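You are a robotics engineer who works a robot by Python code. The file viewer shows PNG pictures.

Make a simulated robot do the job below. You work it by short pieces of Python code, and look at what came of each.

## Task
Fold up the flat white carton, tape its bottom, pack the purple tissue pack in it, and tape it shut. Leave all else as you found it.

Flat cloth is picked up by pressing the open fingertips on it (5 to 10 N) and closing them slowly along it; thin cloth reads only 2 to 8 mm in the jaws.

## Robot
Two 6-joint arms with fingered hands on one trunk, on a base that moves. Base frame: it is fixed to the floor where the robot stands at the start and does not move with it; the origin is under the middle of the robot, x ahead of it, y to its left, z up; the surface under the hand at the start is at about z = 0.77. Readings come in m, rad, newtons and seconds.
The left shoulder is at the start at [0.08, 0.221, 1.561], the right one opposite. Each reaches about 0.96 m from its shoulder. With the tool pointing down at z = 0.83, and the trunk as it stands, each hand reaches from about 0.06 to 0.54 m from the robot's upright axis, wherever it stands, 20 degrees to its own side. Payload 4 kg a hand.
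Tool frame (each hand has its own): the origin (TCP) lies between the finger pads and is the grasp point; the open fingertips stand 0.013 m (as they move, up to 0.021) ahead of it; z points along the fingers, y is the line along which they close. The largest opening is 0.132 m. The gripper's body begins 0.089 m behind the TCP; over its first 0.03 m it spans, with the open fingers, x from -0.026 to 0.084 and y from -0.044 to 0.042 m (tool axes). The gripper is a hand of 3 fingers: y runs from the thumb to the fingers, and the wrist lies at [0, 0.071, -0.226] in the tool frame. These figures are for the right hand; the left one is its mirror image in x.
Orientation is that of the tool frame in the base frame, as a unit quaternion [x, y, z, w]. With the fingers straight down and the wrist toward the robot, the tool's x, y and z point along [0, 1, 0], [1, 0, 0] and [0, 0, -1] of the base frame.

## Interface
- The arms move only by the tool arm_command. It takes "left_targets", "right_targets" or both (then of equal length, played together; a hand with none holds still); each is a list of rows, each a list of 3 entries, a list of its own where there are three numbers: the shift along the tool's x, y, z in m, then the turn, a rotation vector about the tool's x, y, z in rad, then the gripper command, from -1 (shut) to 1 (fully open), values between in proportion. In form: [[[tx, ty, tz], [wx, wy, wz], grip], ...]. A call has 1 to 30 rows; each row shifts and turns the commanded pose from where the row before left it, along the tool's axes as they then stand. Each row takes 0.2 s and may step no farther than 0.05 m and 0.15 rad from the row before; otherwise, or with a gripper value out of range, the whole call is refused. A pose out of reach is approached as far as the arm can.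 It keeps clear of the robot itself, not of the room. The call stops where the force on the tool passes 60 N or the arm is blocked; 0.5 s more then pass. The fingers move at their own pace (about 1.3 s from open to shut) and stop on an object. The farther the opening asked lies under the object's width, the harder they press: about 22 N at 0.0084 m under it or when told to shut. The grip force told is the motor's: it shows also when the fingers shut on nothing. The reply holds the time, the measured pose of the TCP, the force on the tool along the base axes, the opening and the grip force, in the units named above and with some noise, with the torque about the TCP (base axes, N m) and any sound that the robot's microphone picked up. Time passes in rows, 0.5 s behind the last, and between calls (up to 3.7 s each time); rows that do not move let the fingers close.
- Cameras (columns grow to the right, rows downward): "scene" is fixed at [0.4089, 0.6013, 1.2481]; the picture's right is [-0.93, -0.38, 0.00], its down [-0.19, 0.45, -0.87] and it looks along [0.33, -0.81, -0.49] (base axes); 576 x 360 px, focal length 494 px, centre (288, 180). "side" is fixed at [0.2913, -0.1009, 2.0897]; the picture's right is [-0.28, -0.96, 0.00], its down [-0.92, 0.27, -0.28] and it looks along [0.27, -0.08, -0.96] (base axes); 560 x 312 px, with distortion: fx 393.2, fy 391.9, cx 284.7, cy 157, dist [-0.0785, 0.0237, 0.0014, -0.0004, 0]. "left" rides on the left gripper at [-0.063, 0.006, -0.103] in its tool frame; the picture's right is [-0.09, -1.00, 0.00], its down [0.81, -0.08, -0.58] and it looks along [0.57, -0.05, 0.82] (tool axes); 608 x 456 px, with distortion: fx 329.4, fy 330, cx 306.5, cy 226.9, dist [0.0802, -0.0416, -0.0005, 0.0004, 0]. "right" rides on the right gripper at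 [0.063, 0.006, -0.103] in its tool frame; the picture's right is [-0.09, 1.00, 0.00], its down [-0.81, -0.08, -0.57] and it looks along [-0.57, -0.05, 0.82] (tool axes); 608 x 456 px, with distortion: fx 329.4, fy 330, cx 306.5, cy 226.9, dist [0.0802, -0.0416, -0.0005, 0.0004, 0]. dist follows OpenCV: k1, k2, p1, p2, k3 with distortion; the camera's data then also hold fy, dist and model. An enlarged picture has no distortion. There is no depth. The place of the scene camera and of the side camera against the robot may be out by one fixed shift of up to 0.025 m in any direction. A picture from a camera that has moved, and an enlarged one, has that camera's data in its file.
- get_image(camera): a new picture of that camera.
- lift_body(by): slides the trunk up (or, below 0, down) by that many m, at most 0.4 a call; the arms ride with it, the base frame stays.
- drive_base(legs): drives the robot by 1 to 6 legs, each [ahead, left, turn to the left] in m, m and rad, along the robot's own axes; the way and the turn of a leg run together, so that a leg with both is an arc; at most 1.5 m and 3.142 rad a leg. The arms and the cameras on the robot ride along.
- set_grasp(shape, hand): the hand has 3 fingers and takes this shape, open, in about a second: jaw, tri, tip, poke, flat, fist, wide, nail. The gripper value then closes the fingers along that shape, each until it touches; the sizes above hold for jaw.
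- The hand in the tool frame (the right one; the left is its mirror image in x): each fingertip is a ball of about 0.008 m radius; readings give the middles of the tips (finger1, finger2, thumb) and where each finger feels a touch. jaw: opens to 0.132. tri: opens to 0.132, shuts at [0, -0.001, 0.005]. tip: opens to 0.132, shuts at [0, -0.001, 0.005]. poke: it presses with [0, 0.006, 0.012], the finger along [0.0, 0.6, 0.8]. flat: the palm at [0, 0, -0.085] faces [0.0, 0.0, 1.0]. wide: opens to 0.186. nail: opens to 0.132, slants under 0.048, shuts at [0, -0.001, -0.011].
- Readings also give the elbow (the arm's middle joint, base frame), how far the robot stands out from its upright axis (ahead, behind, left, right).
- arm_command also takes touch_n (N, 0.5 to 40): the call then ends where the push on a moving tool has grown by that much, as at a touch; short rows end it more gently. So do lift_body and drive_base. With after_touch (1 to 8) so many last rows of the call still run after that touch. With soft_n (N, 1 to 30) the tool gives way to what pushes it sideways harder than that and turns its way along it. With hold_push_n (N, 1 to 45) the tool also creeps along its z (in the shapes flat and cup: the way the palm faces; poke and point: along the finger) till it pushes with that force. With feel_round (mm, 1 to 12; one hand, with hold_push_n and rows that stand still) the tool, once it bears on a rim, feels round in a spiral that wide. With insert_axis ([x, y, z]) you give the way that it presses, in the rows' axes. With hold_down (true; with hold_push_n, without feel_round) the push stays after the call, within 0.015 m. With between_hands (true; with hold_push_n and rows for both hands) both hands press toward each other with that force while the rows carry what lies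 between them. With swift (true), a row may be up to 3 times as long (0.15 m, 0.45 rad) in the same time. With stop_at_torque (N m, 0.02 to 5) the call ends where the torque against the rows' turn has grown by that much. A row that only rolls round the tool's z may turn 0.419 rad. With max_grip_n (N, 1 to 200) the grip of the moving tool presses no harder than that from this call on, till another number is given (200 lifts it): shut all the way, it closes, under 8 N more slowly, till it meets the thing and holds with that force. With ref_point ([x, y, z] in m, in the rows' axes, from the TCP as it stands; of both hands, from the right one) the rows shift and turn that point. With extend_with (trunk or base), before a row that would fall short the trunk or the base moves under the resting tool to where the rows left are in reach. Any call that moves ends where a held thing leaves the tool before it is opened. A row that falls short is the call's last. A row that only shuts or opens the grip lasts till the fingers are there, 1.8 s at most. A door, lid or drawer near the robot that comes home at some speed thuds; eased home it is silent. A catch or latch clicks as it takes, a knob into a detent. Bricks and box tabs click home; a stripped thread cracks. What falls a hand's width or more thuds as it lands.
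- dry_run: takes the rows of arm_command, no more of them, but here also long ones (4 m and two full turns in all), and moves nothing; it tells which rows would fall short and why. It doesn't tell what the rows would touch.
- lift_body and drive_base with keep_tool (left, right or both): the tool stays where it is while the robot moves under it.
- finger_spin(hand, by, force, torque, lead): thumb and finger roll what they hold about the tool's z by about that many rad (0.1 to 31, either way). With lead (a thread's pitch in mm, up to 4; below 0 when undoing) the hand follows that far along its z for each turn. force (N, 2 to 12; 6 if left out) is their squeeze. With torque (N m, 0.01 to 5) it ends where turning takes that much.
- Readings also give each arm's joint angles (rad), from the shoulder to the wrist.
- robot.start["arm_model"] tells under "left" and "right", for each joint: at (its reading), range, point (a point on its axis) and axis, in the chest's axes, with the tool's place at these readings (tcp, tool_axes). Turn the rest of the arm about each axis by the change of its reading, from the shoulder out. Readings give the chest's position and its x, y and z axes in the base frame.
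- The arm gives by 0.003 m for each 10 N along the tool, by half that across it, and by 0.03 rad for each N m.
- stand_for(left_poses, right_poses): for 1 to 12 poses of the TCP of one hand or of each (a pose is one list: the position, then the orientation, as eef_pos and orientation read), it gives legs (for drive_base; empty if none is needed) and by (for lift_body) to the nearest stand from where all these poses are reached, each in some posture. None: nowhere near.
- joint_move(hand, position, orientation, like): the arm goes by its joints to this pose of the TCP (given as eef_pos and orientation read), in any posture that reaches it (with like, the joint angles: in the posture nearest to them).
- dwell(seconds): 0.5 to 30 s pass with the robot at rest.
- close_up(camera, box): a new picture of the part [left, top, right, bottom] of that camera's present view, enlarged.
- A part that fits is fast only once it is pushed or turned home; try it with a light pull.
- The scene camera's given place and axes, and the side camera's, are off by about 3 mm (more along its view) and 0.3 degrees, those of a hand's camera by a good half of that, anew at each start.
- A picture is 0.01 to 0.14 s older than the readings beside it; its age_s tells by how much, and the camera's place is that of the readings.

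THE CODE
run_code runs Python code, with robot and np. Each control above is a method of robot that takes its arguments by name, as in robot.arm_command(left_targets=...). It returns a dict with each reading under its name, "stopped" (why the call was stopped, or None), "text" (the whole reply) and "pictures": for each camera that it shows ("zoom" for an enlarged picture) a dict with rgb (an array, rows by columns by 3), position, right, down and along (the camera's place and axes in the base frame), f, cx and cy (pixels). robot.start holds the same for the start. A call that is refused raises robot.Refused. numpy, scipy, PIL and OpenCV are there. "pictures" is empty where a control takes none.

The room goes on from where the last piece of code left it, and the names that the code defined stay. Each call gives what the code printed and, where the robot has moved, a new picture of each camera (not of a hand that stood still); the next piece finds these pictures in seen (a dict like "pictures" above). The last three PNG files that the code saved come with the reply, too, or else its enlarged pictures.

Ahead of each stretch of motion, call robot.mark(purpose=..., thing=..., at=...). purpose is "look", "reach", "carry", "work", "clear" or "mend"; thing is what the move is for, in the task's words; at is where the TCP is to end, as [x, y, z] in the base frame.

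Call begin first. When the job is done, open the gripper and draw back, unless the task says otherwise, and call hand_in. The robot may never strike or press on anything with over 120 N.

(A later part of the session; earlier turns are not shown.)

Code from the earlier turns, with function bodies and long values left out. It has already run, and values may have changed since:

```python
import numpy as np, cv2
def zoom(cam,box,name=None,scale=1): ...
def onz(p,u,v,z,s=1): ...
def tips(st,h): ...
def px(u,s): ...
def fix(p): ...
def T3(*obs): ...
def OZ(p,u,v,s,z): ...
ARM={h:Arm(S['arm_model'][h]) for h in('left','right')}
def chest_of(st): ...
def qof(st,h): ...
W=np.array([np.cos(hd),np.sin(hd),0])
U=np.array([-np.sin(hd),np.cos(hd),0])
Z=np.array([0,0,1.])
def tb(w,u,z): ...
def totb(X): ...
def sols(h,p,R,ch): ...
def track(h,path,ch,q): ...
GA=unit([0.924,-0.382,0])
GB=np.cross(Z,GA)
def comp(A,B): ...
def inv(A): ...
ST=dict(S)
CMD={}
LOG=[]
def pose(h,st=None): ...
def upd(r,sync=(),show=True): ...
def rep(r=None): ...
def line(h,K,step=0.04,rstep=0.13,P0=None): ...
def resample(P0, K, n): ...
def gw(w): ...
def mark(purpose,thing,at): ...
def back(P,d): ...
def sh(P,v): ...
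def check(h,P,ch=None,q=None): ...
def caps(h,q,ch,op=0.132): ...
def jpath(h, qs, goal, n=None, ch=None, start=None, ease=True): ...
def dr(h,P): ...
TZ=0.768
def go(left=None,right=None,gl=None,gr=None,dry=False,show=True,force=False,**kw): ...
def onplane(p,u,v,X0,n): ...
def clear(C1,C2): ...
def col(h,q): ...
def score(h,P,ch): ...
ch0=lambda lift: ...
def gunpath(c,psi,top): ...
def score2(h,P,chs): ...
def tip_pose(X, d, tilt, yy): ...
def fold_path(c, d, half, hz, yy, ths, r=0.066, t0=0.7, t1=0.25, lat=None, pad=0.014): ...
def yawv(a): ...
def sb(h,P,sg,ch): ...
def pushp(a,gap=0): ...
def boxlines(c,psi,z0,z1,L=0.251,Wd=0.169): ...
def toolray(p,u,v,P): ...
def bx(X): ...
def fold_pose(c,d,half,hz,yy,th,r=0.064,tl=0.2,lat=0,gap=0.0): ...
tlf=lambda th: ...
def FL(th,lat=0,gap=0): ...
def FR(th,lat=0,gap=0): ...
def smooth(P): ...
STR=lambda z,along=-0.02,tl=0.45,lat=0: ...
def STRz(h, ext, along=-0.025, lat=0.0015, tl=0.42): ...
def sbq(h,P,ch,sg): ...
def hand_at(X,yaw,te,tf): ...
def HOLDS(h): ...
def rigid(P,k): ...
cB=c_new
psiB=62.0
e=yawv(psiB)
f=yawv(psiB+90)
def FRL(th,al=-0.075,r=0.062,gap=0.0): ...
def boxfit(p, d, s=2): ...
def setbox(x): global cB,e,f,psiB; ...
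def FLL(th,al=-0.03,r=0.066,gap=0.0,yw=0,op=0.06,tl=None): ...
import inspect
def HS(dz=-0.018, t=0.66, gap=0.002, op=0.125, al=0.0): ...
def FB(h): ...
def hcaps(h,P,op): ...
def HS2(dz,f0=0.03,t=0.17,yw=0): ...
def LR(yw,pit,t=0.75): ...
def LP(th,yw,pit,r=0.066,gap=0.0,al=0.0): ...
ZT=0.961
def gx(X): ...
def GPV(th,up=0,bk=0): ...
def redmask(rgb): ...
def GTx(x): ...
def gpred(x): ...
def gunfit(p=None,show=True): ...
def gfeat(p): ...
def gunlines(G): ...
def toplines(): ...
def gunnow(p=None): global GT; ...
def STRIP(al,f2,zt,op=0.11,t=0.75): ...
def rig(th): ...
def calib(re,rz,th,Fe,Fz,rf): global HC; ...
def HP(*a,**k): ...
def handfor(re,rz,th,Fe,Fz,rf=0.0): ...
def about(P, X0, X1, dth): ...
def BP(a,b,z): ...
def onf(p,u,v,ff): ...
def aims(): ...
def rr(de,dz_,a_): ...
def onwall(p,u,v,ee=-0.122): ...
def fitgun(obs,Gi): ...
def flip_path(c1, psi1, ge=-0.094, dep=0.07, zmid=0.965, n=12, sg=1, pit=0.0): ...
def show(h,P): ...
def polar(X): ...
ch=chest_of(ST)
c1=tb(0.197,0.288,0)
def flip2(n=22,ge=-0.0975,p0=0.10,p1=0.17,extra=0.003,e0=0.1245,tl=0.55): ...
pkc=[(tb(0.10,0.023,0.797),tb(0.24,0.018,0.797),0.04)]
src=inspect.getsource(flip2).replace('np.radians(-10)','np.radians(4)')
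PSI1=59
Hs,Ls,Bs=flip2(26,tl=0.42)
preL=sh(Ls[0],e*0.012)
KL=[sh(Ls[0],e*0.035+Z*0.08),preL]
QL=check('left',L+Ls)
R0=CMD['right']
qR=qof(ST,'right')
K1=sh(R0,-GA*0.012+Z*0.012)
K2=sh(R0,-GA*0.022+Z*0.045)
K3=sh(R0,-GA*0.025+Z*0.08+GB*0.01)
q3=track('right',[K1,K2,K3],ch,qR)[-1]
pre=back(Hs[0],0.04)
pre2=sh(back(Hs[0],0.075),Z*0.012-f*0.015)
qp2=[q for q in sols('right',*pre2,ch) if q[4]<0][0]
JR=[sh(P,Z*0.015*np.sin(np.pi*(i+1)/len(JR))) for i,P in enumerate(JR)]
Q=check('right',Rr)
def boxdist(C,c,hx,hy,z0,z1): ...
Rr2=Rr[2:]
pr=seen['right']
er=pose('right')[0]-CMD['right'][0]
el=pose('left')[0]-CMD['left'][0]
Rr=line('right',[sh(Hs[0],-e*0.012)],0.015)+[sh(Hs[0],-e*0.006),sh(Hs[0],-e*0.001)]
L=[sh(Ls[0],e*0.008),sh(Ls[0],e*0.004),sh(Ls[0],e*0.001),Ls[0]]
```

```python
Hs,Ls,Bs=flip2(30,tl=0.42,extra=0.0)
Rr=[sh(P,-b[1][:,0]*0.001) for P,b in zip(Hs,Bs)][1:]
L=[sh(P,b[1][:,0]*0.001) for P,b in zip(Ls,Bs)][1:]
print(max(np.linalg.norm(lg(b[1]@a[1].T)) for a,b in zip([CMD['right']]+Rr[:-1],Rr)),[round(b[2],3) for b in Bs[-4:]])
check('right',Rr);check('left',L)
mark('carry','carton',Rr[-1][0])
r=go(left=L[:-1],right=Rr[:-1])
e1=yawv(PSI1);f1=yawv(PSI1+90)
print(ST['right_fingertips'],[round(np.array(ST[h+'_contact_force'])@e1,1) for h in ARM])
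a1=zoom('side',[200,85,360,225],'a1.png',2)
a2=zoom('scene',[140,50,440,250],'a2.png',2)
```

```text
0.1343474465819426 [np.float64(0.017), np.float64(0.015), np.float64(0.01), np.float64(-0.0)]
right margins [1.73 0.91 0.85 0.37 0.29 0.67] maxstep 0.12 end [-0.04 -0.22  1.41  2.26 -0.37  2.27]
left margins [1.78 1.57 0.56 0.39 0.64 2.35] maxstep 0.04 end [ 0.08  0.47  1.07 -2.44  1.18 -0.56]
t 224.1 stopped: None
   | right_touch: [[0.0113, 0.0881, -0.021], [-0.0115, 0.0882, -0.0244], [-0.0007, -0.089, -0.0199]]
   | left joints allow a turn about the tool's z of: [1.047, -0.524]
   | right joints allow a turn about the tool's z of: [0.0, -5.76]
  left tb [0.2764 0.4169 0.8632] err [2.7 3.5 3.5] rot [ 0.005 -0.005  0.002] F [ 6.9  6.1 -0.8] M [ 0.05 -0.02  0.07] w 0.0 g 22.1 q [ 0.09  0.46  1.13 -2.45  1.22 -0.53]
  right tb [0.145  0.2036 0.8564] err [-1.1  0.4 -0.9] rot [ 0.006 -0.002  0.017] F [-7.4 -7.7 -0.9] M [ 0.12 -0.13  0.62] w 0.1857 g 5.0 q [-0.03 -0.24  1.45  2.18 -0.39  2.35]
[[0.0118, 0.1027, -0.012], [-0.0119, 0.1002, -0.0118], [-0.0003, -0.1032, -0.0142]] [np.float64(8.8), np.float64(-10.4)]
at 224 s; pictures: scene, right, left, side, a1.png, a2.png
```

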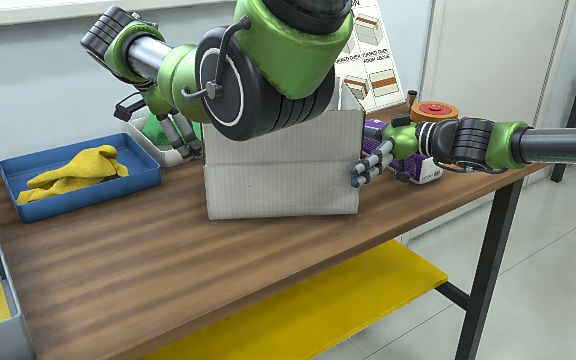

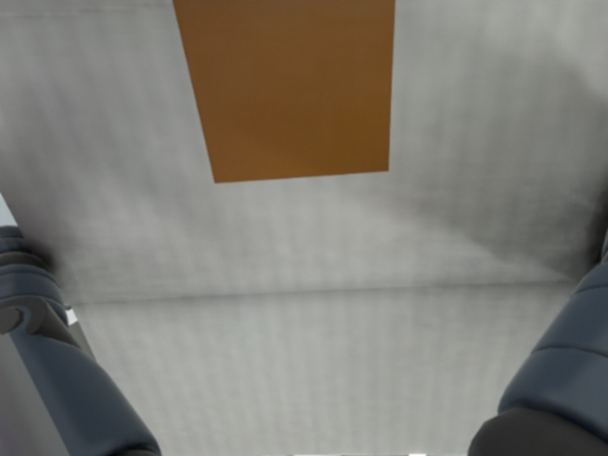

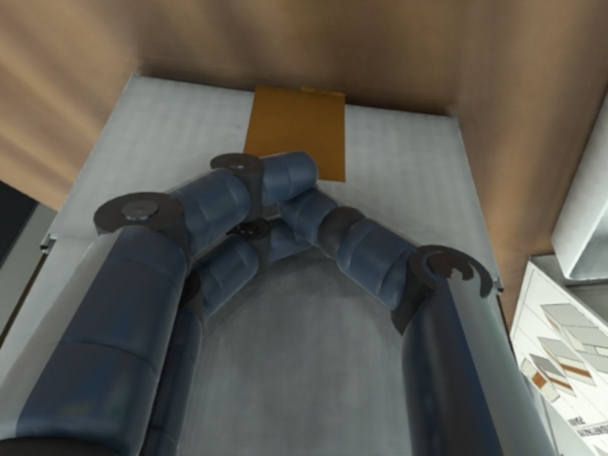

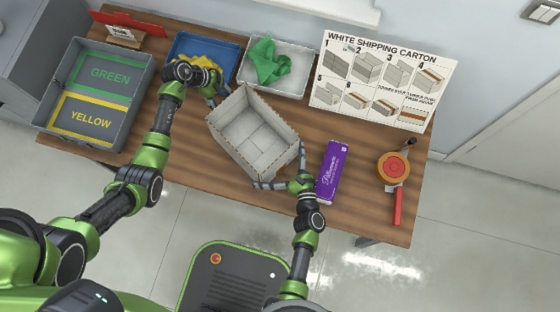

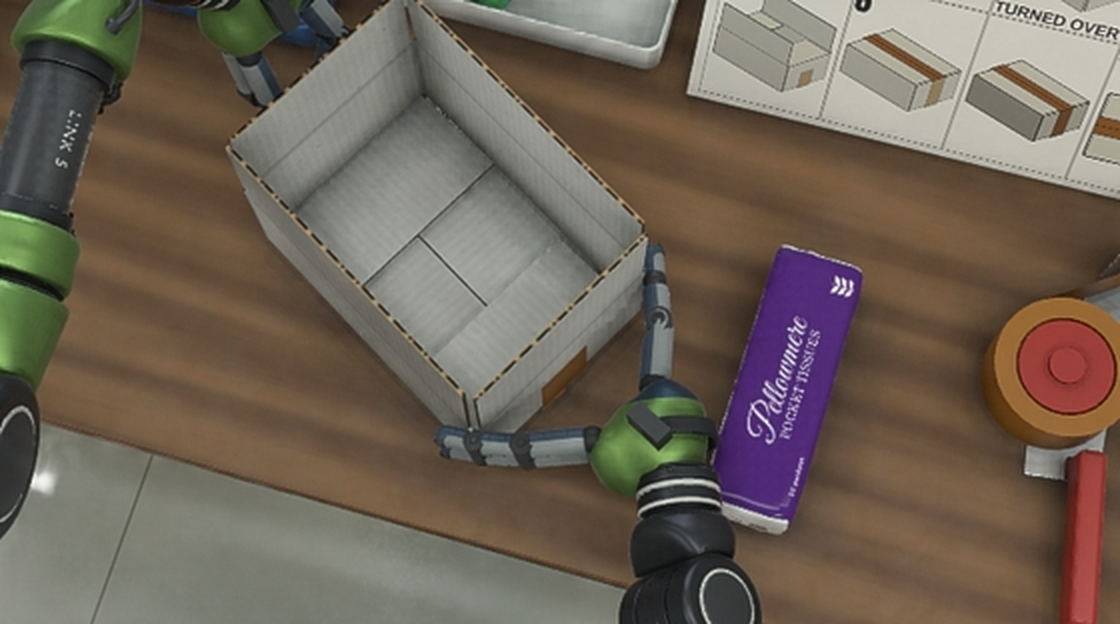

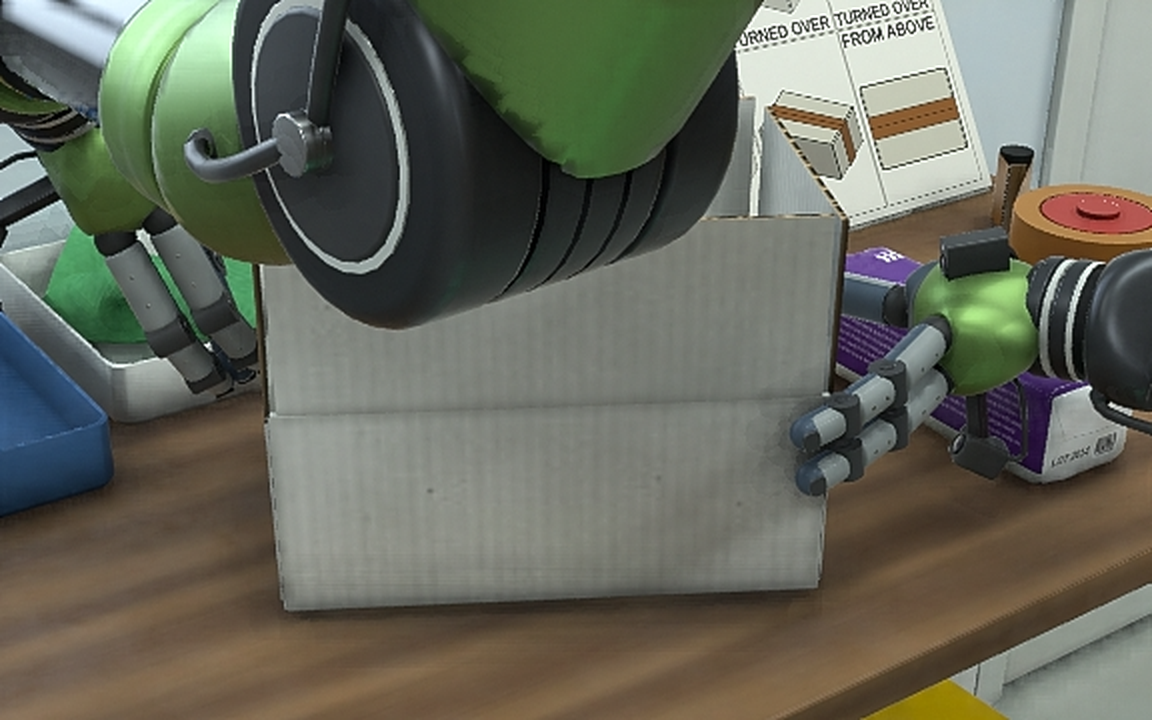

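```python
fa=fix(a2)
tl_=[T3((a1,u1,v1,2),(a2,u2,v2,2)) for u1,v1,u2,v2 in((467,391,836,216),)]
print([(totb(x_[0]).round(4),x_[1]) for x_ in tl_])
for nm,(u,v) in {'far bottom':(286,609),'near bottom':(819,587),'far hinge':(269,417),'near hinge':(828,396)}.items():
    X=onplane(fa,px(u,2),px(v,2),c1+f1*0.086,f1);print(nm,round((X-c1)@e1,4),round(X[2]-TZ,4))
print([np.round(np.array(ST[h+'_contact_force']),1) for h in ARM])
```

```text
[(array([0.0649, 0.2275, 0.9666]), array([0.0015, 0.0015]))]
far bottom 0.1279 0.0095
near bottom -0.1264 0.0103
far hinge 0.1276 0.1116
near hinge -0.1233 0.1131
[array([ 9.1,  1.5, -0.8]), array([-10.4,  -2.5,  -0.9])]
at 224 s; pictures: none, as the robot has not moved
```

```python
mark('carry','carton',Rr[-1][0])
r=go(left=[sh(L[-2],-Z*0.006),sh(L[-1],-Z*0.0005)],right=[sh(Rr[-2],-Z*0.006),sh(Rr[-1],-Z*0.0005)])
a1=zoom('side',[200,65,360,225],'a1.png',2)
a2=zoom('scene',[140,50,460,250],'a2.png',2)
```

```text
t 225.2 stopped: None
   | right_touch: [[0.0112, 0.088, -0.0218], [-0.0115, 0.0855, -0.0283], [-0.0014, -0.0881, -0.0213]]
   | left joints allow a turn about the tool's z of: [1.047, -0.524]
   | right joints allow a turn about the tool's z of: [0.0, -5.76]
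  left tb [0.277  0.4167 0.8529] err [3.3 3.3 3.7] rot [-0.001 -0.005  0.003] F [4.4 8.4 4.6] M [-0.07 -0.01  0.02] w 0.0 g 22.0 q [ 0.09  0.47  1.09 -2.44  1.19 -0.55]
  right tb [0.1445 0.2041 0.8481] err [-1.5  0.9  1.3] rot [ 0.006 -0.003  0.013] F [-8.3 -8.6  4.6] M [0.07 0.03 0.54] w 0.1861 g 4.8 q [-0.03 -0.22  1.41  2.24 -0.4   2.29]
at 225 s; pictures: scene, right, left, side, a1.png, a2.png
```

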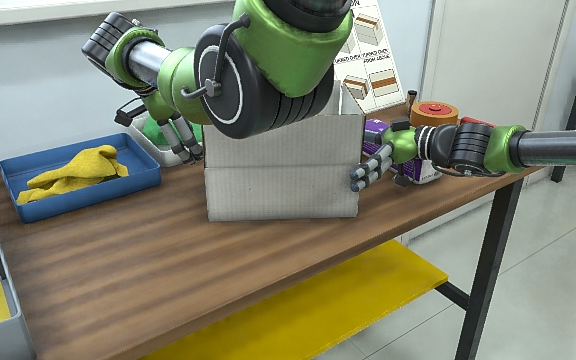

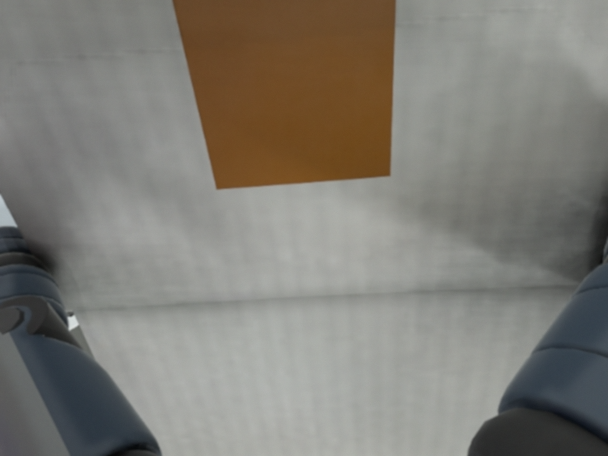

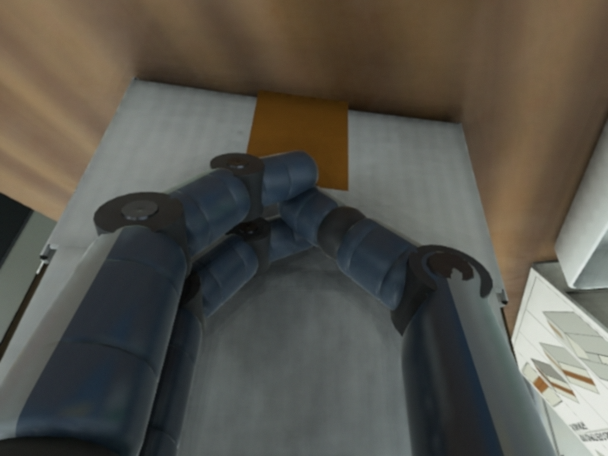

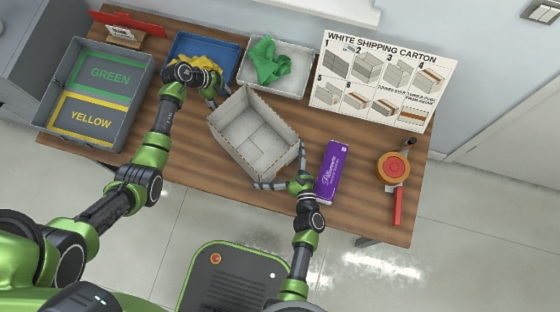

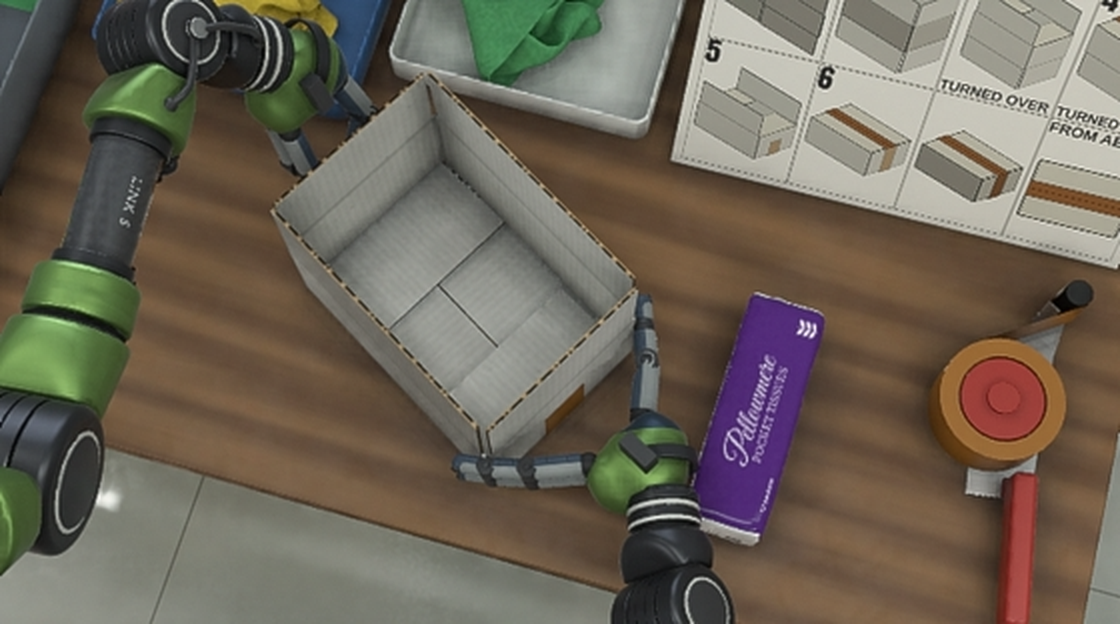

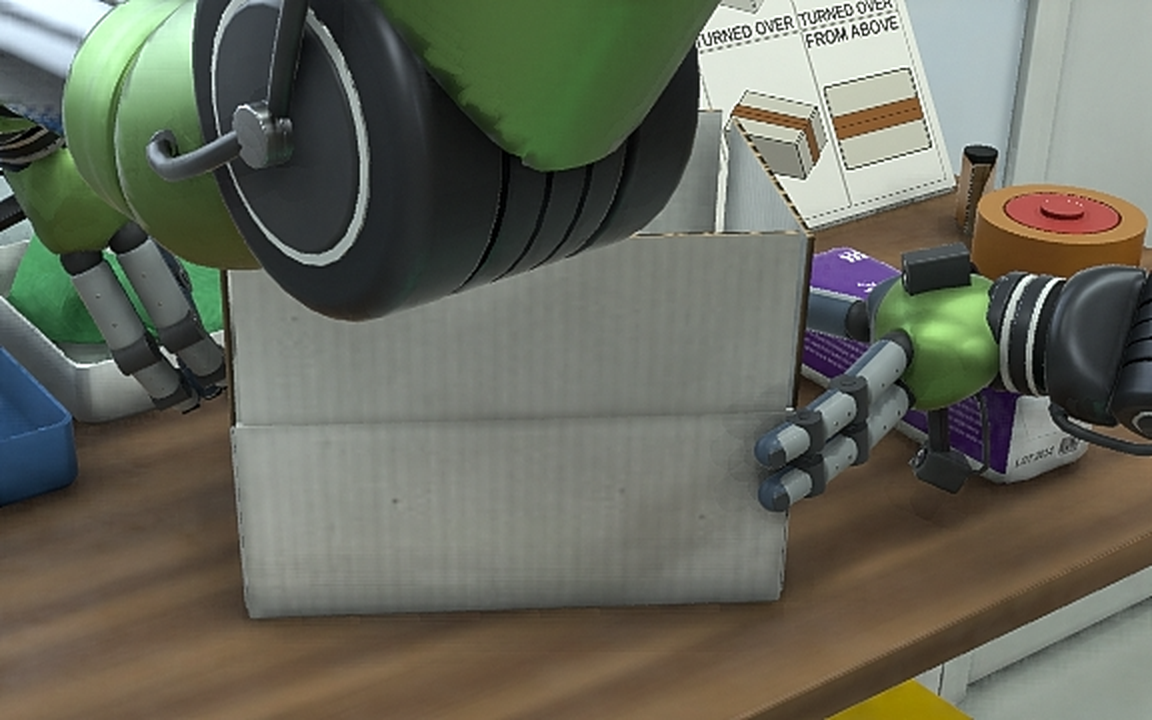

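```python
xb=boxfit(a1,{'A':(273,208,0.957),'F':(428,73,0.957),'B':(638,283,0.957),'N':(483,428,0.957)});setbox(xb);HZ=0.870
k1=zoom('side',[305,130,360,215],'k1.png',2)
ch=chest_of(ST);qR=qof(ST,'right');R0=CMD['right'];L0=CMD['left']
PC=tb(0.1708,0.0205,0.0);pa=-1.3
GP=(PC+Z*0.803,zy(-Z,yawv(270+pa)));preG=sh(GP,Z*0.075)
K=[sh(R0,-e*0.008+Z*0.002),sh(R0,-e*0.018+Z*0.012),sh(R0,-e*0.028+Z*0.045),sh(R0,-e*0.034+Z*0.08)]
q3=track('right',K,ch,qR)[-1];qg=[q for q in sols('right',*sh(preG,Z*0.02),ch) if q[4]<0][0];print(q3.round(2),qg.round(2))
JR=jpath('right',[q3,qg],sh(preG,Z*0.02),start=K[-1]);JR=[sh(P,(Z*0.0-U*0.0)*np.sin(np.pi*(i+1)/len(JR))) for i,P in enumerate(JR)]
Rr=K+JR+[preG];Q=check('right',Rr+line('right',[GP],P0=preG));print(len(Rr),[totb(P[0]).round(2).tolist() for P in Rr[::2]])
op=lambda i:0.186 if i<6 else 0.12
print('box',[round(boxdist(caps('right',q,ch,op(i)),cB,.127,.086,TZ,0.958),3) for i,q in enumerate(Q)]);print('pack',[round(clear(caps('right',q,ch,op(i)),pkc),3) for i,q in enumerate(Q)]);print([round(col('right',q),2) for q in Q])
```

```text
centre [0.1997 0.2899] psi 59.1 phi 91.3 res 0.0023
[ 0.08 -0.34  1.75  1.61 -0.4   2.94] [ 0.19  0.24  1.6   0.73 -1.89  1.62]
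right margins [1.68 0.81 0.81 0.66 0.12 0.06] maxstep 0.26 end [ 0.19  0.24  1.33  0.69 -1.68  1.44]
23 [[0.14, 0.2, 0.85], [0.13, 0.18, 0.89], [0.13, 0.18, 0.92], [0.13, 0.19, 0.91], [0.13, 0.19, 0.9], [0.13, 0.18, 0.89], [0.14, 0.17, 0.88], [0.14, 0.15, 0.88], [0.15, 0.12, 0.87], [0.16, 0.08, 0.88], [0.17, 0.04, 0.89], [0.17, 0.02, 0.88]]
box [np.float64(-0.011), np.float64(-0.003), np.float64(0.002), np.float64(0.003), np.float64(-0.001), np.float64(-0.013), np.float64(-0.039), np.float64(-0.042), np.float64(-0.044), np.float64(-0.047), np.float64(-0.051), np.float64(-0.054), np.float64(-0.054), np.float64(-0.052), np.float64(-0.046), np.float64(-0.039), np.float64(-0.029), np.float64(-0.017), np.float64(-0.004), np.float64(0.012), np.float64(0.029), np.float64(0.049), np.float64(0.049), np.float64(0.049), np.float64(0.049)]
pack [np.float64(0.018), np.float64(0.015), np.float64(0.023), np.float64(0.046), np.float64(0.044), np.float64(0.044), np.float64(0.047), np.float64(0.051), np.float64(0.055), np.float64(0.061), np.float64(0.067), np.float64(0.073), np.float64(0.072), np.float64(0.055), np.float64(0.038), np.float64(0.022), np.float64(0.009), np.float64(0.005), np.float64(0.01), np.float64(0.024), np.float64(0.044), np.float64(0.067), np.float64(0.052), np.float64(0.028), np.float64(0.013)]
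[np.float64(0.1), np.float64(0.09), np.float64(0.07), np.float64(0.05), np.float64(0.06), np.float64(0.07), np.float64(0.09), np.float64(0.1), np.float64(0.11), np.float64(0.12), np.float64(0.13), np.float64(0.15), np.float64(0.16), np.float64(0.17), np.float64(0.19), np.float64(0.2), np.float64(0.21), np.float64(0.23), np.float64(0.24), np.float64(0.26), np.float64(0.28), np.float64(0.29), np.float64(0.29), np.float64(0.29), np.float64(0.29)]
at 225 s; pictures: k1.png
```

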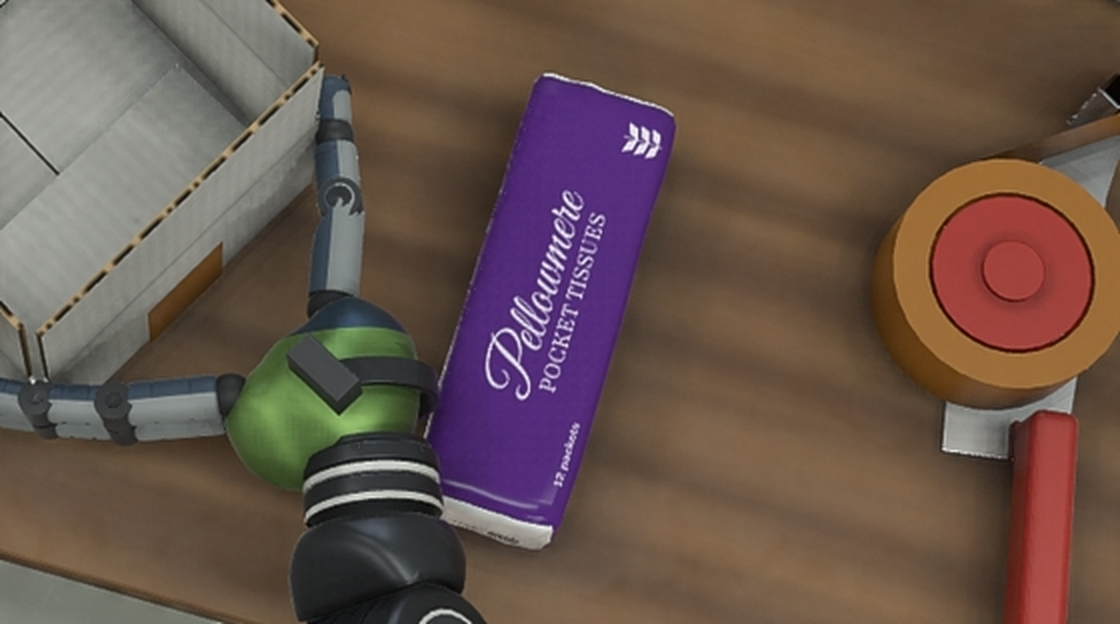

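```python
print([totb(OZ(k1,u,v,2,0.823)).round(4) for u,v in((538,76),(677,117),(556,525),(418,487))])
qg=[q for q in sols('right',*preG,ch) if q[4]<0][0]
def Kr(de,dz_,a_): return R0[0]-e*de+Z*dz_,rv(-e*a_)@R0[1]
K=[Kr(0.008,0.002,0),Kr(0.02,0.012,0),Kr(0.034,0.04,0.06)]
q3=track('right',K,ch,qR)[-1];print(q3.round(2))
JR=jpath('right',[q3,qg],preG,start=K[-1]);n=len(JR);tt=np.arange(1,n+1)/n
from scipy.interpolate import CubicSpline
way=CubicSpline([0,0.2,0.45,0.7,0.88,1],[K[-1][0],BP(-0.175,-0.005,0.915),tb(0.125,0.085,0.935),tb(0.15,0.04,0.925),tb(0.167,0.023,0.903),preG[0]])
Rr=K+[(way(t_),P[1]) for t_,P in zip(tt,JR)];Q=check('right',Rr+line('right',[GP],P0=preG));print(len(Rr),Q[:,5].round(2),Q[:,4].round(2))
op=lambda i:0.186 if i<5 else (0.15 if i<7 else 0.11)
print('box',[round(float(boxdist(caps('right',q,ch,op(i)),cB,.127,.086,TZ,0.958)),3) for i,q in enumerate(Q)]);print('pack',[round(float(clear(caps('right',q,ch,op(i)),pkc)),3) for i,q in enumerate(Q)]);print([round(float(col('right',q)),2) for q in Q])
print(max(np.linalg.norm(b[0]-a[0]) for a,b in zip(Rr[:-1],Rr[1:])),dr('right',Rr))
```

```text
[array([0.2724, 0.0505, 0.823 ]), array([ 0.2706, -0.0162,  0.823 ]), array([ 0.0704, -0.0083,  0.823 ]), array([0.0701, 0.055 , 0.823 ])]
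[ 0.08 -0.31  1.59  1.99 -0.44  2.5 ]
right margins [1.44 0.85 0.83 0.66 0.16 0.49] maxstep 0.14 end [ 0.19  0.24  1.33  0.69 -1.68  1.44]
21 [2.32 2.43 2.5  2.52 2.51 2.49 2.45 2.42 2.37 2.33 2.27 2.21 2.15 2.08 2.01 1.94 1.87 1.79 1.72 1.65 1.58 1.51 1.44] [-0.39 -0.41 -0.44 -0.57 -0.7  -0.82 -0.93 -1.04 -1.14 -1.23 -1.32 -1.4  -1.48 -1.55 -1.61 -1.67 -1.72 -1.76 -1.8  -1.83 -1.85 -1.77 -1.68]
box [-0.011, -0.001, 0.003, 0.003, 0.004, 0.007, 0.01, 0.021, 0.025, 0.029, 0.033, 0.036, 0.039, 0.041, 0.043, 0.045, 0.046, 0.047, 0.049, 0.051, 0.053, 0.053, 0.053]
pack [0.018, 0.014, 0.016, 0.013, 0.019, 0.031, 0.049, 0.068, 0.074, 0.063, 0.053, 0.047, 0.044, 0.045, 0.047, 0.05, 0.052, 0.054, 0.054, 0.053, 0.048, 0.023, 0.009]
[0.1, 0.09, 0.07, 0.06, 0.06, 0.07, 0.08, 0.1, 0.11, 0.14, 0.16, 0.18, 0.2, 0.22, 0.24, 0.25, 0.27, 0.28, 0.28, 0.29, 0.29, 0.29, 0.29]
0.03130495168499708 every row is in reach
at 225 s; pictures: scene, side
```

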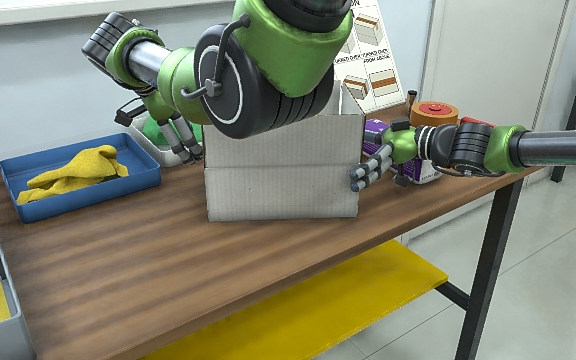

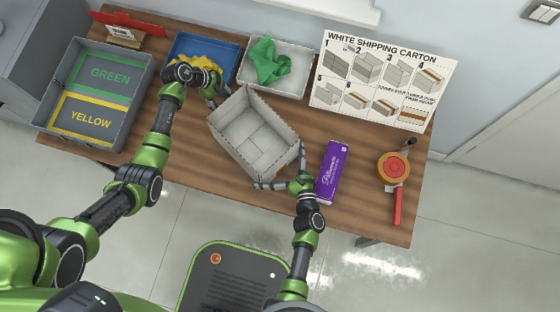

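```python
K=[Kr(0.007,0.002,0),Kr(0.02,0.013,0),Kr(0.039,0.042,0.06)]
way=CubicSpline([0,0.2,0.45,0.7,0.88,1],[K[-1][0],BP(-0.19,-0.005,0.925),tb(0.122,0.075,0.938),tb(0.15,0.036,0.925),tb(0.167,0.022,0.903),preG[0]])
Rr=K+[(way(t_),P[1]) for t_,P in zip(tt,JR)];Q=check('right',Rr)
op=lambda i:0.186 if i<7 else (0.15 if i<9 else 0.11)
print('box',[round(float(boxdist(caps('right',q,ch,op(i)),cB,.127,.086,TZ,0.958)),3) for i,q in enumerate(Q)][:10]);print('pack',[round(float(clear(caps('right',q,ch,op(i)),pkc)),3) for i,q in enumerate(Q)][:8],min(col('right',q) for q in Q))
L=[sh(L0,e*0.007+Z*0.002),sh(L0,e*0.016+Z*0.008)];L+=resample(L[-1],[FL(0,0,0.02)],6);check('left',L)
mark('reach','purple tissue pack',preG[0])
r=go(left=L,right=Rr,gr=[1]*6+[gw(0.10)])
a1=zoom('side',[200,65,360,225],'a1.png',2)
```

```text
right margins [1.41 0.83 0.81 0.65 0.16 0.44] maxstep 0.15 end [ 0.19  0.24  1.55  0.72 -1.85  1.58]
box [-0.012, -0.001, 0.006, 0.01, 0.015, 0.018, 0.021, 0.029, 0.032, 0.042]
pack [0.018, 0.014, 0.016, 0.018, 0.029, 0.044, 0.062, 0.081] 0.05316394342666453
left margins [1.71 1.57 0.63 0.43 0.55 2.2 ] maxstep 0.05 end [ 0.16  0.6   1.03 -2.22  1.46 -0.8 ]
t 230.0 stopped: None
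   | left joints allow a turn about the tool's z of: [0.873, -0.873]
   | right joints allow a turn about the tool's z of: [1.396, -0.175]
  left tb [0.287  0.4329 0.9288] err [0.8 0.9 1.6] rot [-0.001  0.001 -0.006] F [ 0.5 -0.5  0.1] M [0.02 0.01 0.01] w 0.0 g 22.3 q [ 0.16  0.58  1.08 -2.22  1.48 -0.79]
  right tb [0.1713 0.0226 0.8796] err [0.5 2.1 1.6] rot [ 0.003 -0.003  0.002] F [ 0.7 -0.5  0.2] M [-0.01  0.   -0.01] w 0.1007 g 0.0 q [ 0.19  0.22  1.58  0.72 -1.86  1.59]
at 230 s; pictures: scene, right, left, side, a1.png
```

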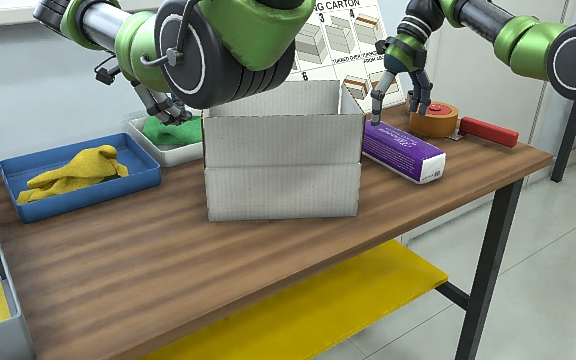

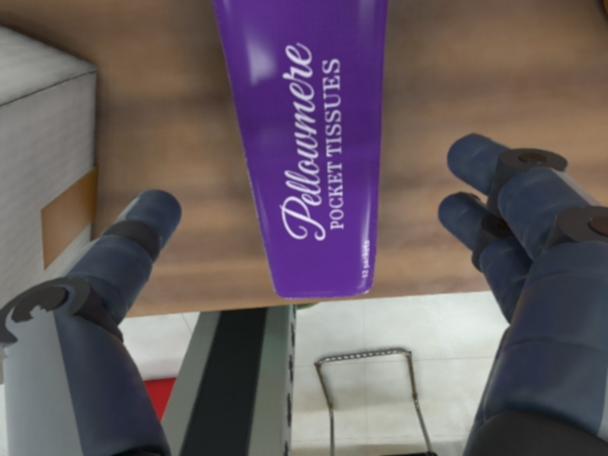

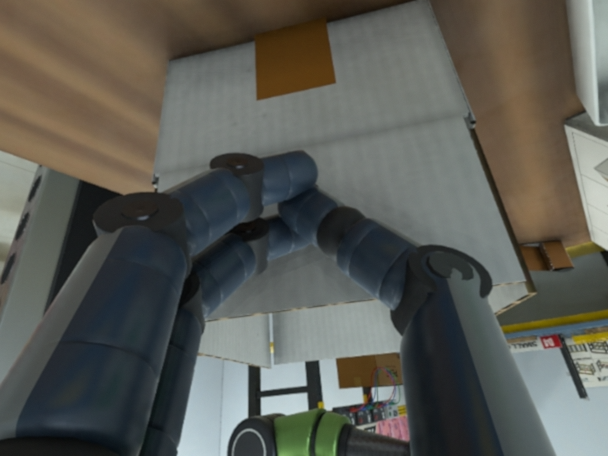

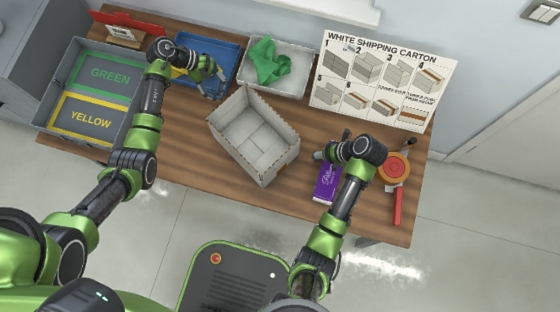

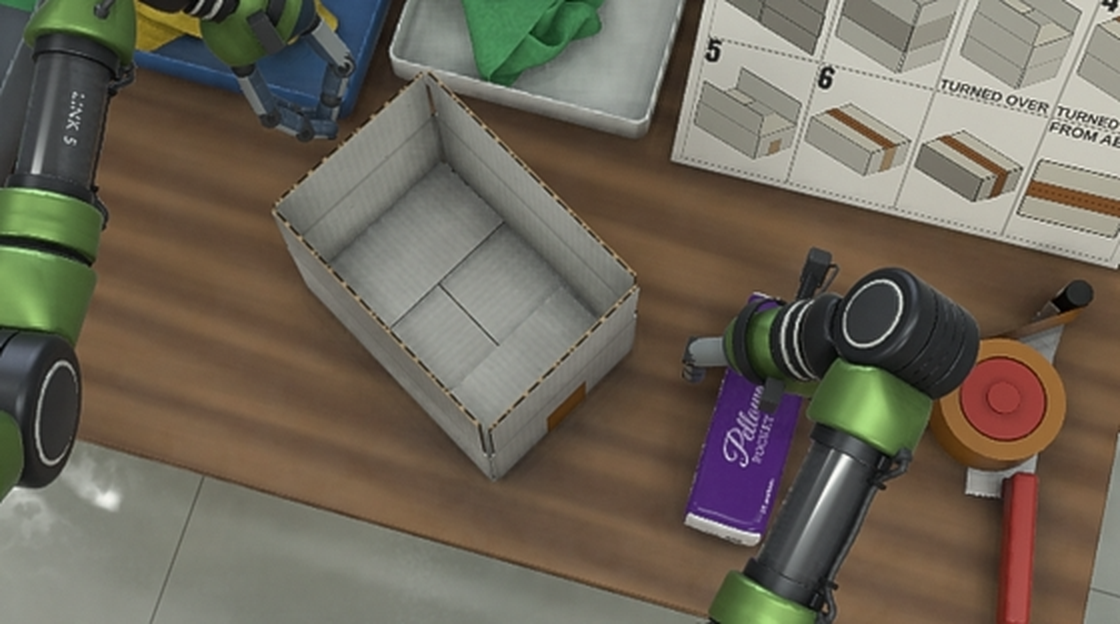

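```python
pr=seen['right'];print([totb(onz(pr,u,v,0.820)).round(4) for u,v in((213,2),(277,290),(387,2),(371,288))])
ch=chest_of(ST);qR=qof(ST,'right')
for nm,yy in(('y329',270+psiB),('y149',90+psiB)):
    for z_ in(1.01,0.93,0.815):
        P=(BP(0,0,z_),zy(-Z,yawv(yy)));print(nm,z_,[(q.round(2).tolist()) for q in sols('right',*P,ch,)] or [ARM['right'].ik(ch[1].T@(P[0]-ch[0]),ch[1].T@P[1],np.array([0,0.3,1.5,0.5,-1.8,1.0]),it=60,lim=False)[0].round(2)])
for nm,yy in(('y270',269),('y90',89)):
    for z_ in(1.01,0.93,0.803):
        P=(PC+Z*z_,zy(-Z,yawv(yy)));print(nm,z_,[(q.round(2).tolist()) for q in sols('right',*P,ch,)])
```

```text
[array([0.2349, 0.0517, 0.82  ]), array([0.0717, 0.0534, 0.82  ]), array([ 0.227 , -0.0172,  0.82  ]), array([ 0.0667, -0.011 ,  0.82  ])]
y329 1.01 [[-0.38, 0.64, 1.31, 0.73, -2.28, 1.31], [-0.38, 0.64, 1.31, -2.41, 2.28, -1.83]]
y329 0.93 [[-0.38, 0.6, 1.14, 0.64, -2.12, 1.15], [-0.38, 0.6, 1.14, -2.5, 2.12, -1.99]]
y329 0.815 [[-0.38, 0.66, 0.7, 0.55, -1.8, 0.92], [-0.38, 0.66, 0.7, -2.59, 1.8, -2.23]]
y149 1.01 [[-0.6, 0.45, 1.64, -0.63, -1.71, -2.22], [-0.6, 0.45, 1.64, 2.51, 1.71, 0.92]]
y149 0.93 [[-0.6, 0.38, 1.5, -0.62, -1.54, -2.1], [-0.6, 0.38, 1.5, 2.52, 1.54, 1.04]]
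y149 0.815 [[-0.6, 0.37, 1.18, -0.65, -1.28, -1.9], [-0.6, 0.37, 1.18, 2.49, 1.28, 1.24]]
y270 1.01 [[0.19, 0.33, 1.82, 0.83, -2.11, 1.85], [0.19, 0.33, 1.82, -2.31, 2.11, -1.29]]
y270 0.93 [[0.19, 0.26, 1.68, 0.75, -1.96, 1.68], [0.19, 0.26, 1.68, -2.39, 1.96, -1.46]]
y270 0.803 [[0.19, 0.23, 1.34, 0.69, -1.69, 1.44], [0.19, 0.23, 1.34, -2.45, 1.69, -1.7]]
y90 1.01 [[-0.11, 0.32, 1.83, -0.82, -2.09, -1.89], [-0.11, 0.32, 1.83, 2.32, 2.09, 1.25]]
y90 0.93 [[-0.11, 0.25, 1.69, -0.75, -1.93, -1.72], [-0.11, 0.25, 1.69, 2.39, 1.93, 1.42]]
y90 0.803 [[-0.11, 0.22, 1.36, -0.69, -1.66, -1.48], [-0.11, 0.22, 1.36, 2.45, 1.66, 1.66]]
at 230 s; pictures: none, as the robot has not moved
```

```python
GP=(tb(0.1705,0.0185,0.802),zy(-Z,yawv(268.7)))
Rr=line('right',[sh(GP,Z*0.012),GP],0.025)
mark('reach','purple tissue pack',GP[0])
r=go(right=Rr+[GP],gr=[gw(0.10)]*2+[gw(0.09)]*(len(Rr)-2)+[gw(0.052)])
print(ST['right_fingertips'],totb(pose('right')[0]))
def LN(X,yy,a_): return X,rv(-U*a_)@zy(-Z,yawv(yy))
yE=270+psiB
KK=[GP,LN(tb(0.1705,0.0185,0.87),269,0),LN(tb(0.165,0.03,0.955),277,0.12),LN(tb(0.165,0.09,1.025),296,0.28),LN(tb(0.18,0.2,1.04),317,0.39),LN(BP(0,0,1.018),yE,0.39),LN(BP(0,0,0.955),yE,0.26),LN(BP(0,0,0.895),yE,0.10),LN(BP(0,0,0.85),yE,0.0),LN(BP(0,0,0.826),yE,0)]
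print((KK[3][1][:,2])@W)
CP=smooth([GP]+resample(GP,KK[1:],22))[1:]
Q=check('right',CP);print(Q[:,4].round(2))
PKT=comp(inv(pose('right')),(tb(0.171,0.0195,0.7955),np.array([yawv(-1.3),yawv(88.7),Z]).T))
def packpts(P):
    B=comp(P,PKT);return [B[0]+B[1]@[a*0.102,b*0.034,c*0.028] for a in np.linspace(-1,1,9) for b in(-1,1) for c in(-1,1)]
def walldist(X):
    d=bx(X);o=max(abs(d[0])-0.1245,abs(d[1])-0.0845);return np.hypot(abs(o),max(0,d[2]-0.958))-0.002
print([round(min(walldist(X) for X in packpts(P)),3) for P in CP])
print([round(min(walldist(a_+(b_-a_)*t_)-r_ for a_,b_,r_ in hcaps('right',P,0.065) for t_ in(0,.5,1)),3) for P in CP])
```

```text
t 232.6 stopped: None
   | right joints allow a turn about the tool's z of: [1.396, -0.698]
  left tb [0.287  0.4329 0.9289] err [0.8 0.9 1.7] rot [-0.001  0.001 -0.006] F [ 0.1  0.2 -0.1] M [-0.03  0.01  0.05] w 0.0 g 21.8 q [ 0.16  0.58  1.08 -2.22  1.48 -0.79]
  right tb [0.1719 0.0191 0.8025] err [1.4 0.6 0.5] rot [ 0.004 -0.001 -0.   ] F [-0.1  0.4 -0.6] M [-0.01  0.   -0.04] w 0.0414 g 3.1 q [ 0.2   0.22  1.36  0.7  -1.69  1.44]
[[0.0118, 0.0277, 0.0051], [-0.0119, 0.0282, 0.0048], [0.0006, -0.0277, 0.0031]] [0.1719 0.0191 0.8025]
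0.27635564856411376
right margins [ 1.44  1.36  0.36  2.09 -0.19  1.43] maxstep 0.2 end [-0.38  0.64  0.76  0.56 -1.84  0.94]
[-1.76 -1.82 -1.89 -1.95 -2.01 -2.06 -2.1  -2.14 -2.17 -2.18 -2.19 -2.2  -2.19 -2.18 -2.16 -2.13 -2.1  -2.07 -2.03 -1.99 -1.93 -1.84]
[np.float64(0.067), np.float64(0.066), np.float64(0.063), np.float64(0.059), np.float64(0.052), np.float64(0.039), np.float64(0.025), np.float64(0.026), np.float64(0.033), np.float64(0.032), np.float64(0.028), np.float64(0.024), np.float64(0.018), np.float64(0.011), np.float64(0.009), np.float64(0.023), np.float64(0.017), np.float64(0.017), np.float64(0.018), np.float64(0.019), np.float64(0.019), np.float64(0.02)]
[np.float64(0.062), np.float64(0.062), np.float64(0.062), np.float64(0.063), np.float64(0.06), np.float64(0.058), np.float64(0.056), np.float64(0.055), np.float64(0.054), np.float64(0.051), np.float64(0.053), np.float64(0.062), np.float64(0.074), np.float64(0.071), np.float64(0.058), np.float64(0.042), np.float64(0.024), np.float64(0.015), np.float64(0.01), np.float64(0.013), np.float64(0.016), np.float64(0.016)]
at 233 s; pictures: scene, right, side
```

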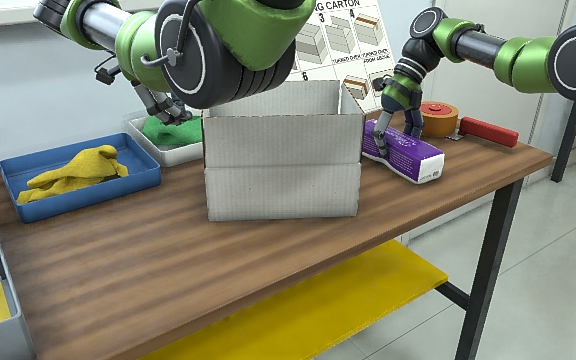

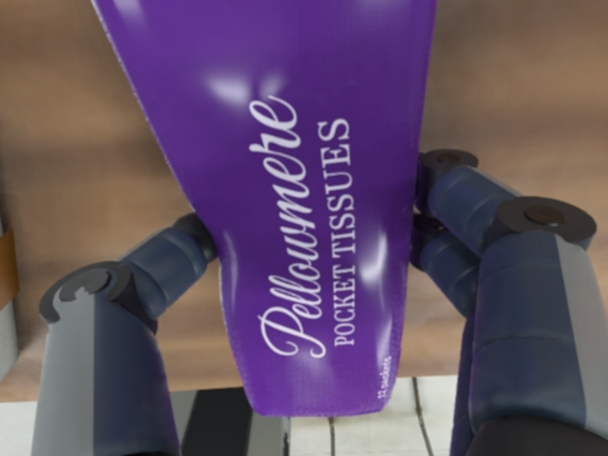

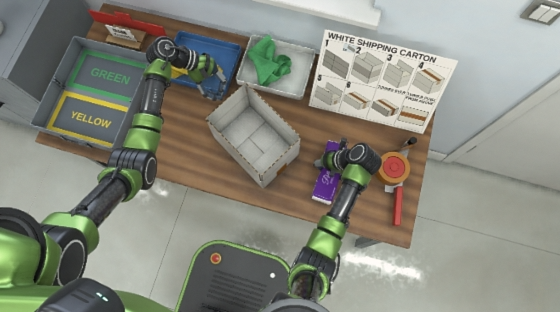

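```python
print(LOG[-1][LOG[-1].find('right_contact'):][:420],ST['trunk travel left (down, up)'])
mark('carry','purple tissue pack',CMD['right'][0]+Z*0.155)
r=robot.lift_body(by=0.155);upd(r,show=False)
for h in ARM: CMD[h]=sh(CMD[h],Z*0.155)
rep(r)
a2=zoom('scene',[300,0,520,150],'a2.png',2)
```

```text
right_contact_force: [0.1, 0.4, -0.6]
right_moment: [-0.01, 0.01, -0.04]
right_gripper_width: 0.0414
right_finger_force: 3.1
right_shape: wide
right_fingertips: [[0.0118, 0.0277, 0.0051], [-0.0119, 0.0282, 0.0048], [0.0006, -0.0277, 0.0031]]
right_joint angles: [0.197, 0.22, 0.0, 1.361, 0.696, -1.689, 1.438]
right_elbow: [0.2631, -0.1441, 1.0625]
right joints allow a turn about the tool's z of: [1.396, -0.698]
trunk  [-0.674, 0.166]
t 235.6 stopped: None
  left tb [0.2856 0.4313 1.0823] err [-0.6 -0.8  0.1] rot [-0.001  0.001 -0.006] F [ 0.4  0.3 -0.1] M [0.02 0.   0.02] w 0.0 g 21.9 q [ 0.16  0.58  1.09 -2.22  1.48 -0.78]
  right tb [0.1724 0.0183 0.9568] err [ 1.9 -0.2 -0.2] rot [ 0.004 -0.001 -0.   ] F [-0.2  0.5 -1.8] M [ 0.01 -0.01 -0.01] w 0.0443 g 0.0 q [ 0.2   0.22  1.36  0.7  -1.69  1.44]
at 236 s; pictures: scene, right, left, side, a2.png
```

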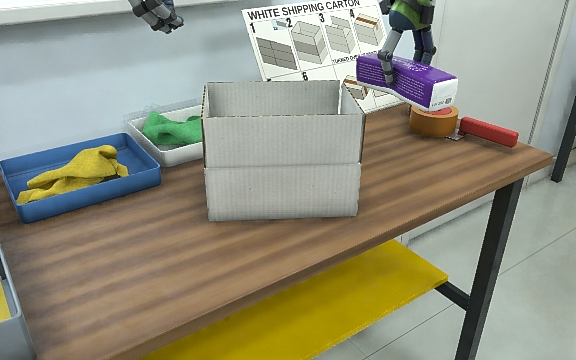

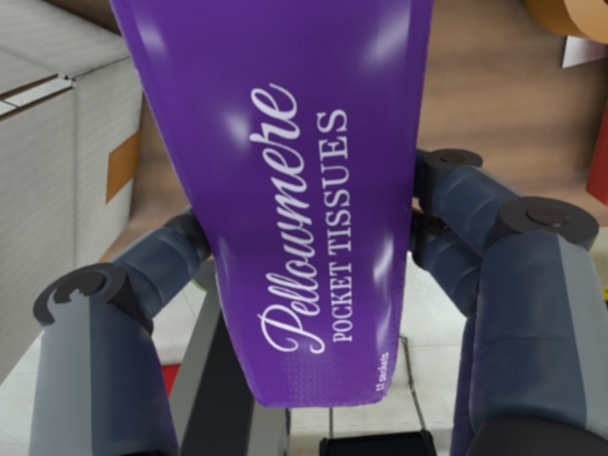

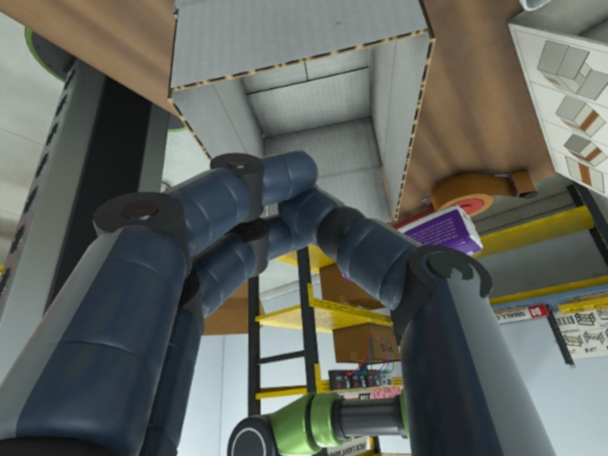

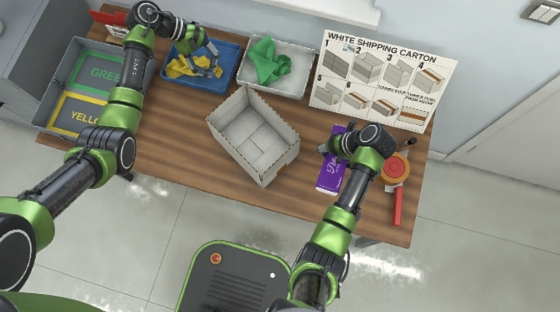

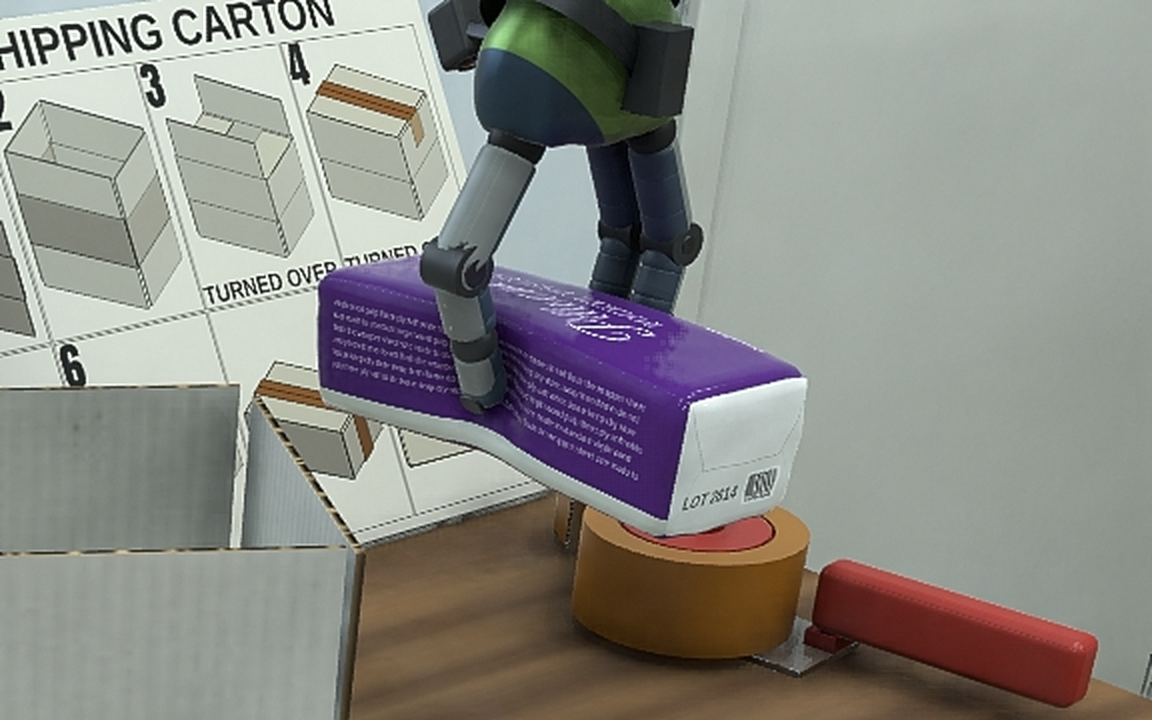

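```python
P0=CMD['right'];ch=chest_of(ST)
KK=[LN(tb(0.168,0.035,0.995),274,0.02),LN(tb(0.168,0.09,1.02),290,0.08),LN(tb(0.182,0.2,1.022),314,0.08),LN(BP(-0.002,0,1.008),yE,0.02),LN(BP(-0.002,0,0.998),yE,0.0)]
CP=smooth([P0]+resample(P0,KK,12))[1:];Q=check('right',CP);print(Q[:,4].round(2))
PKT=(PKT[0]+[0,0,0.006],PKT[1])
print([round(min(walldist(X) for X in packpts(P)),3) for P in CP])
CL=caps('left',qof(ST,'left'),ch,0);print(min(clear(CL,caps('right',q,ch,0.05)) for q in Q))
mark('carry','purple tissue pack',CP[-1][0])
r=go(right=CP,gr=gw(0.04))
a1=zoom('side',[200,65,360,225],'a1.png',2)
a2=zoom('scene',[170,0,420,160],'a2.png',2)
```

```text
right margins [1.49 1.37 0.46 2.17 0.04 1.55] maxstep 0.19 end [-0.38  0.62  0.86  0.57 -1.9   0.98]
[-1.76 -1.81 -1.86 -1.89 -1.91 -1.93 -1.95 -1.96 -1.97 -1.96 -1.94 -1.9 ]
[np.float64(0.055), np.float64(0.04), np.float64(0.025), np.float64(0.018), np.float64(0.02), np.float64(0.019), np.float64(0.019), np.float64(0.02), np.float64(0.016), np.float64(0.012), np.float64(0.005), np.float64(0.018)]
0.06457054527589885
t 239.5 stopped: None
   | right joints allow a turn about the tool's z of: [1.92, -0.349]
  left tb [0.2864 0.433  1.0848] err [0.2 0.9 2.6] rot [-0.001  0.001 -0.006] F [-0.3 -0.2  0.6] M [-0.01 -0.01  0.01] w 0.0 g 22.2 q [ 0.16  0.57  1.09 -2.22  1.48 -0.78]
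  right tb [0.2038 0.2889 0.9997] err [5.1 0.7 1.7] rot [ 0.004 -0.007 -0.009] F [-0.9 -0.9 -1.4] M [ 0.   -0.02  0.03] w 0.0384 g 3.6 q [-0.37  0.61  0.9   0.57 -1.91  1.  ]
at 240 s; pictures: scene, right, side, a1.png, a2.png
```

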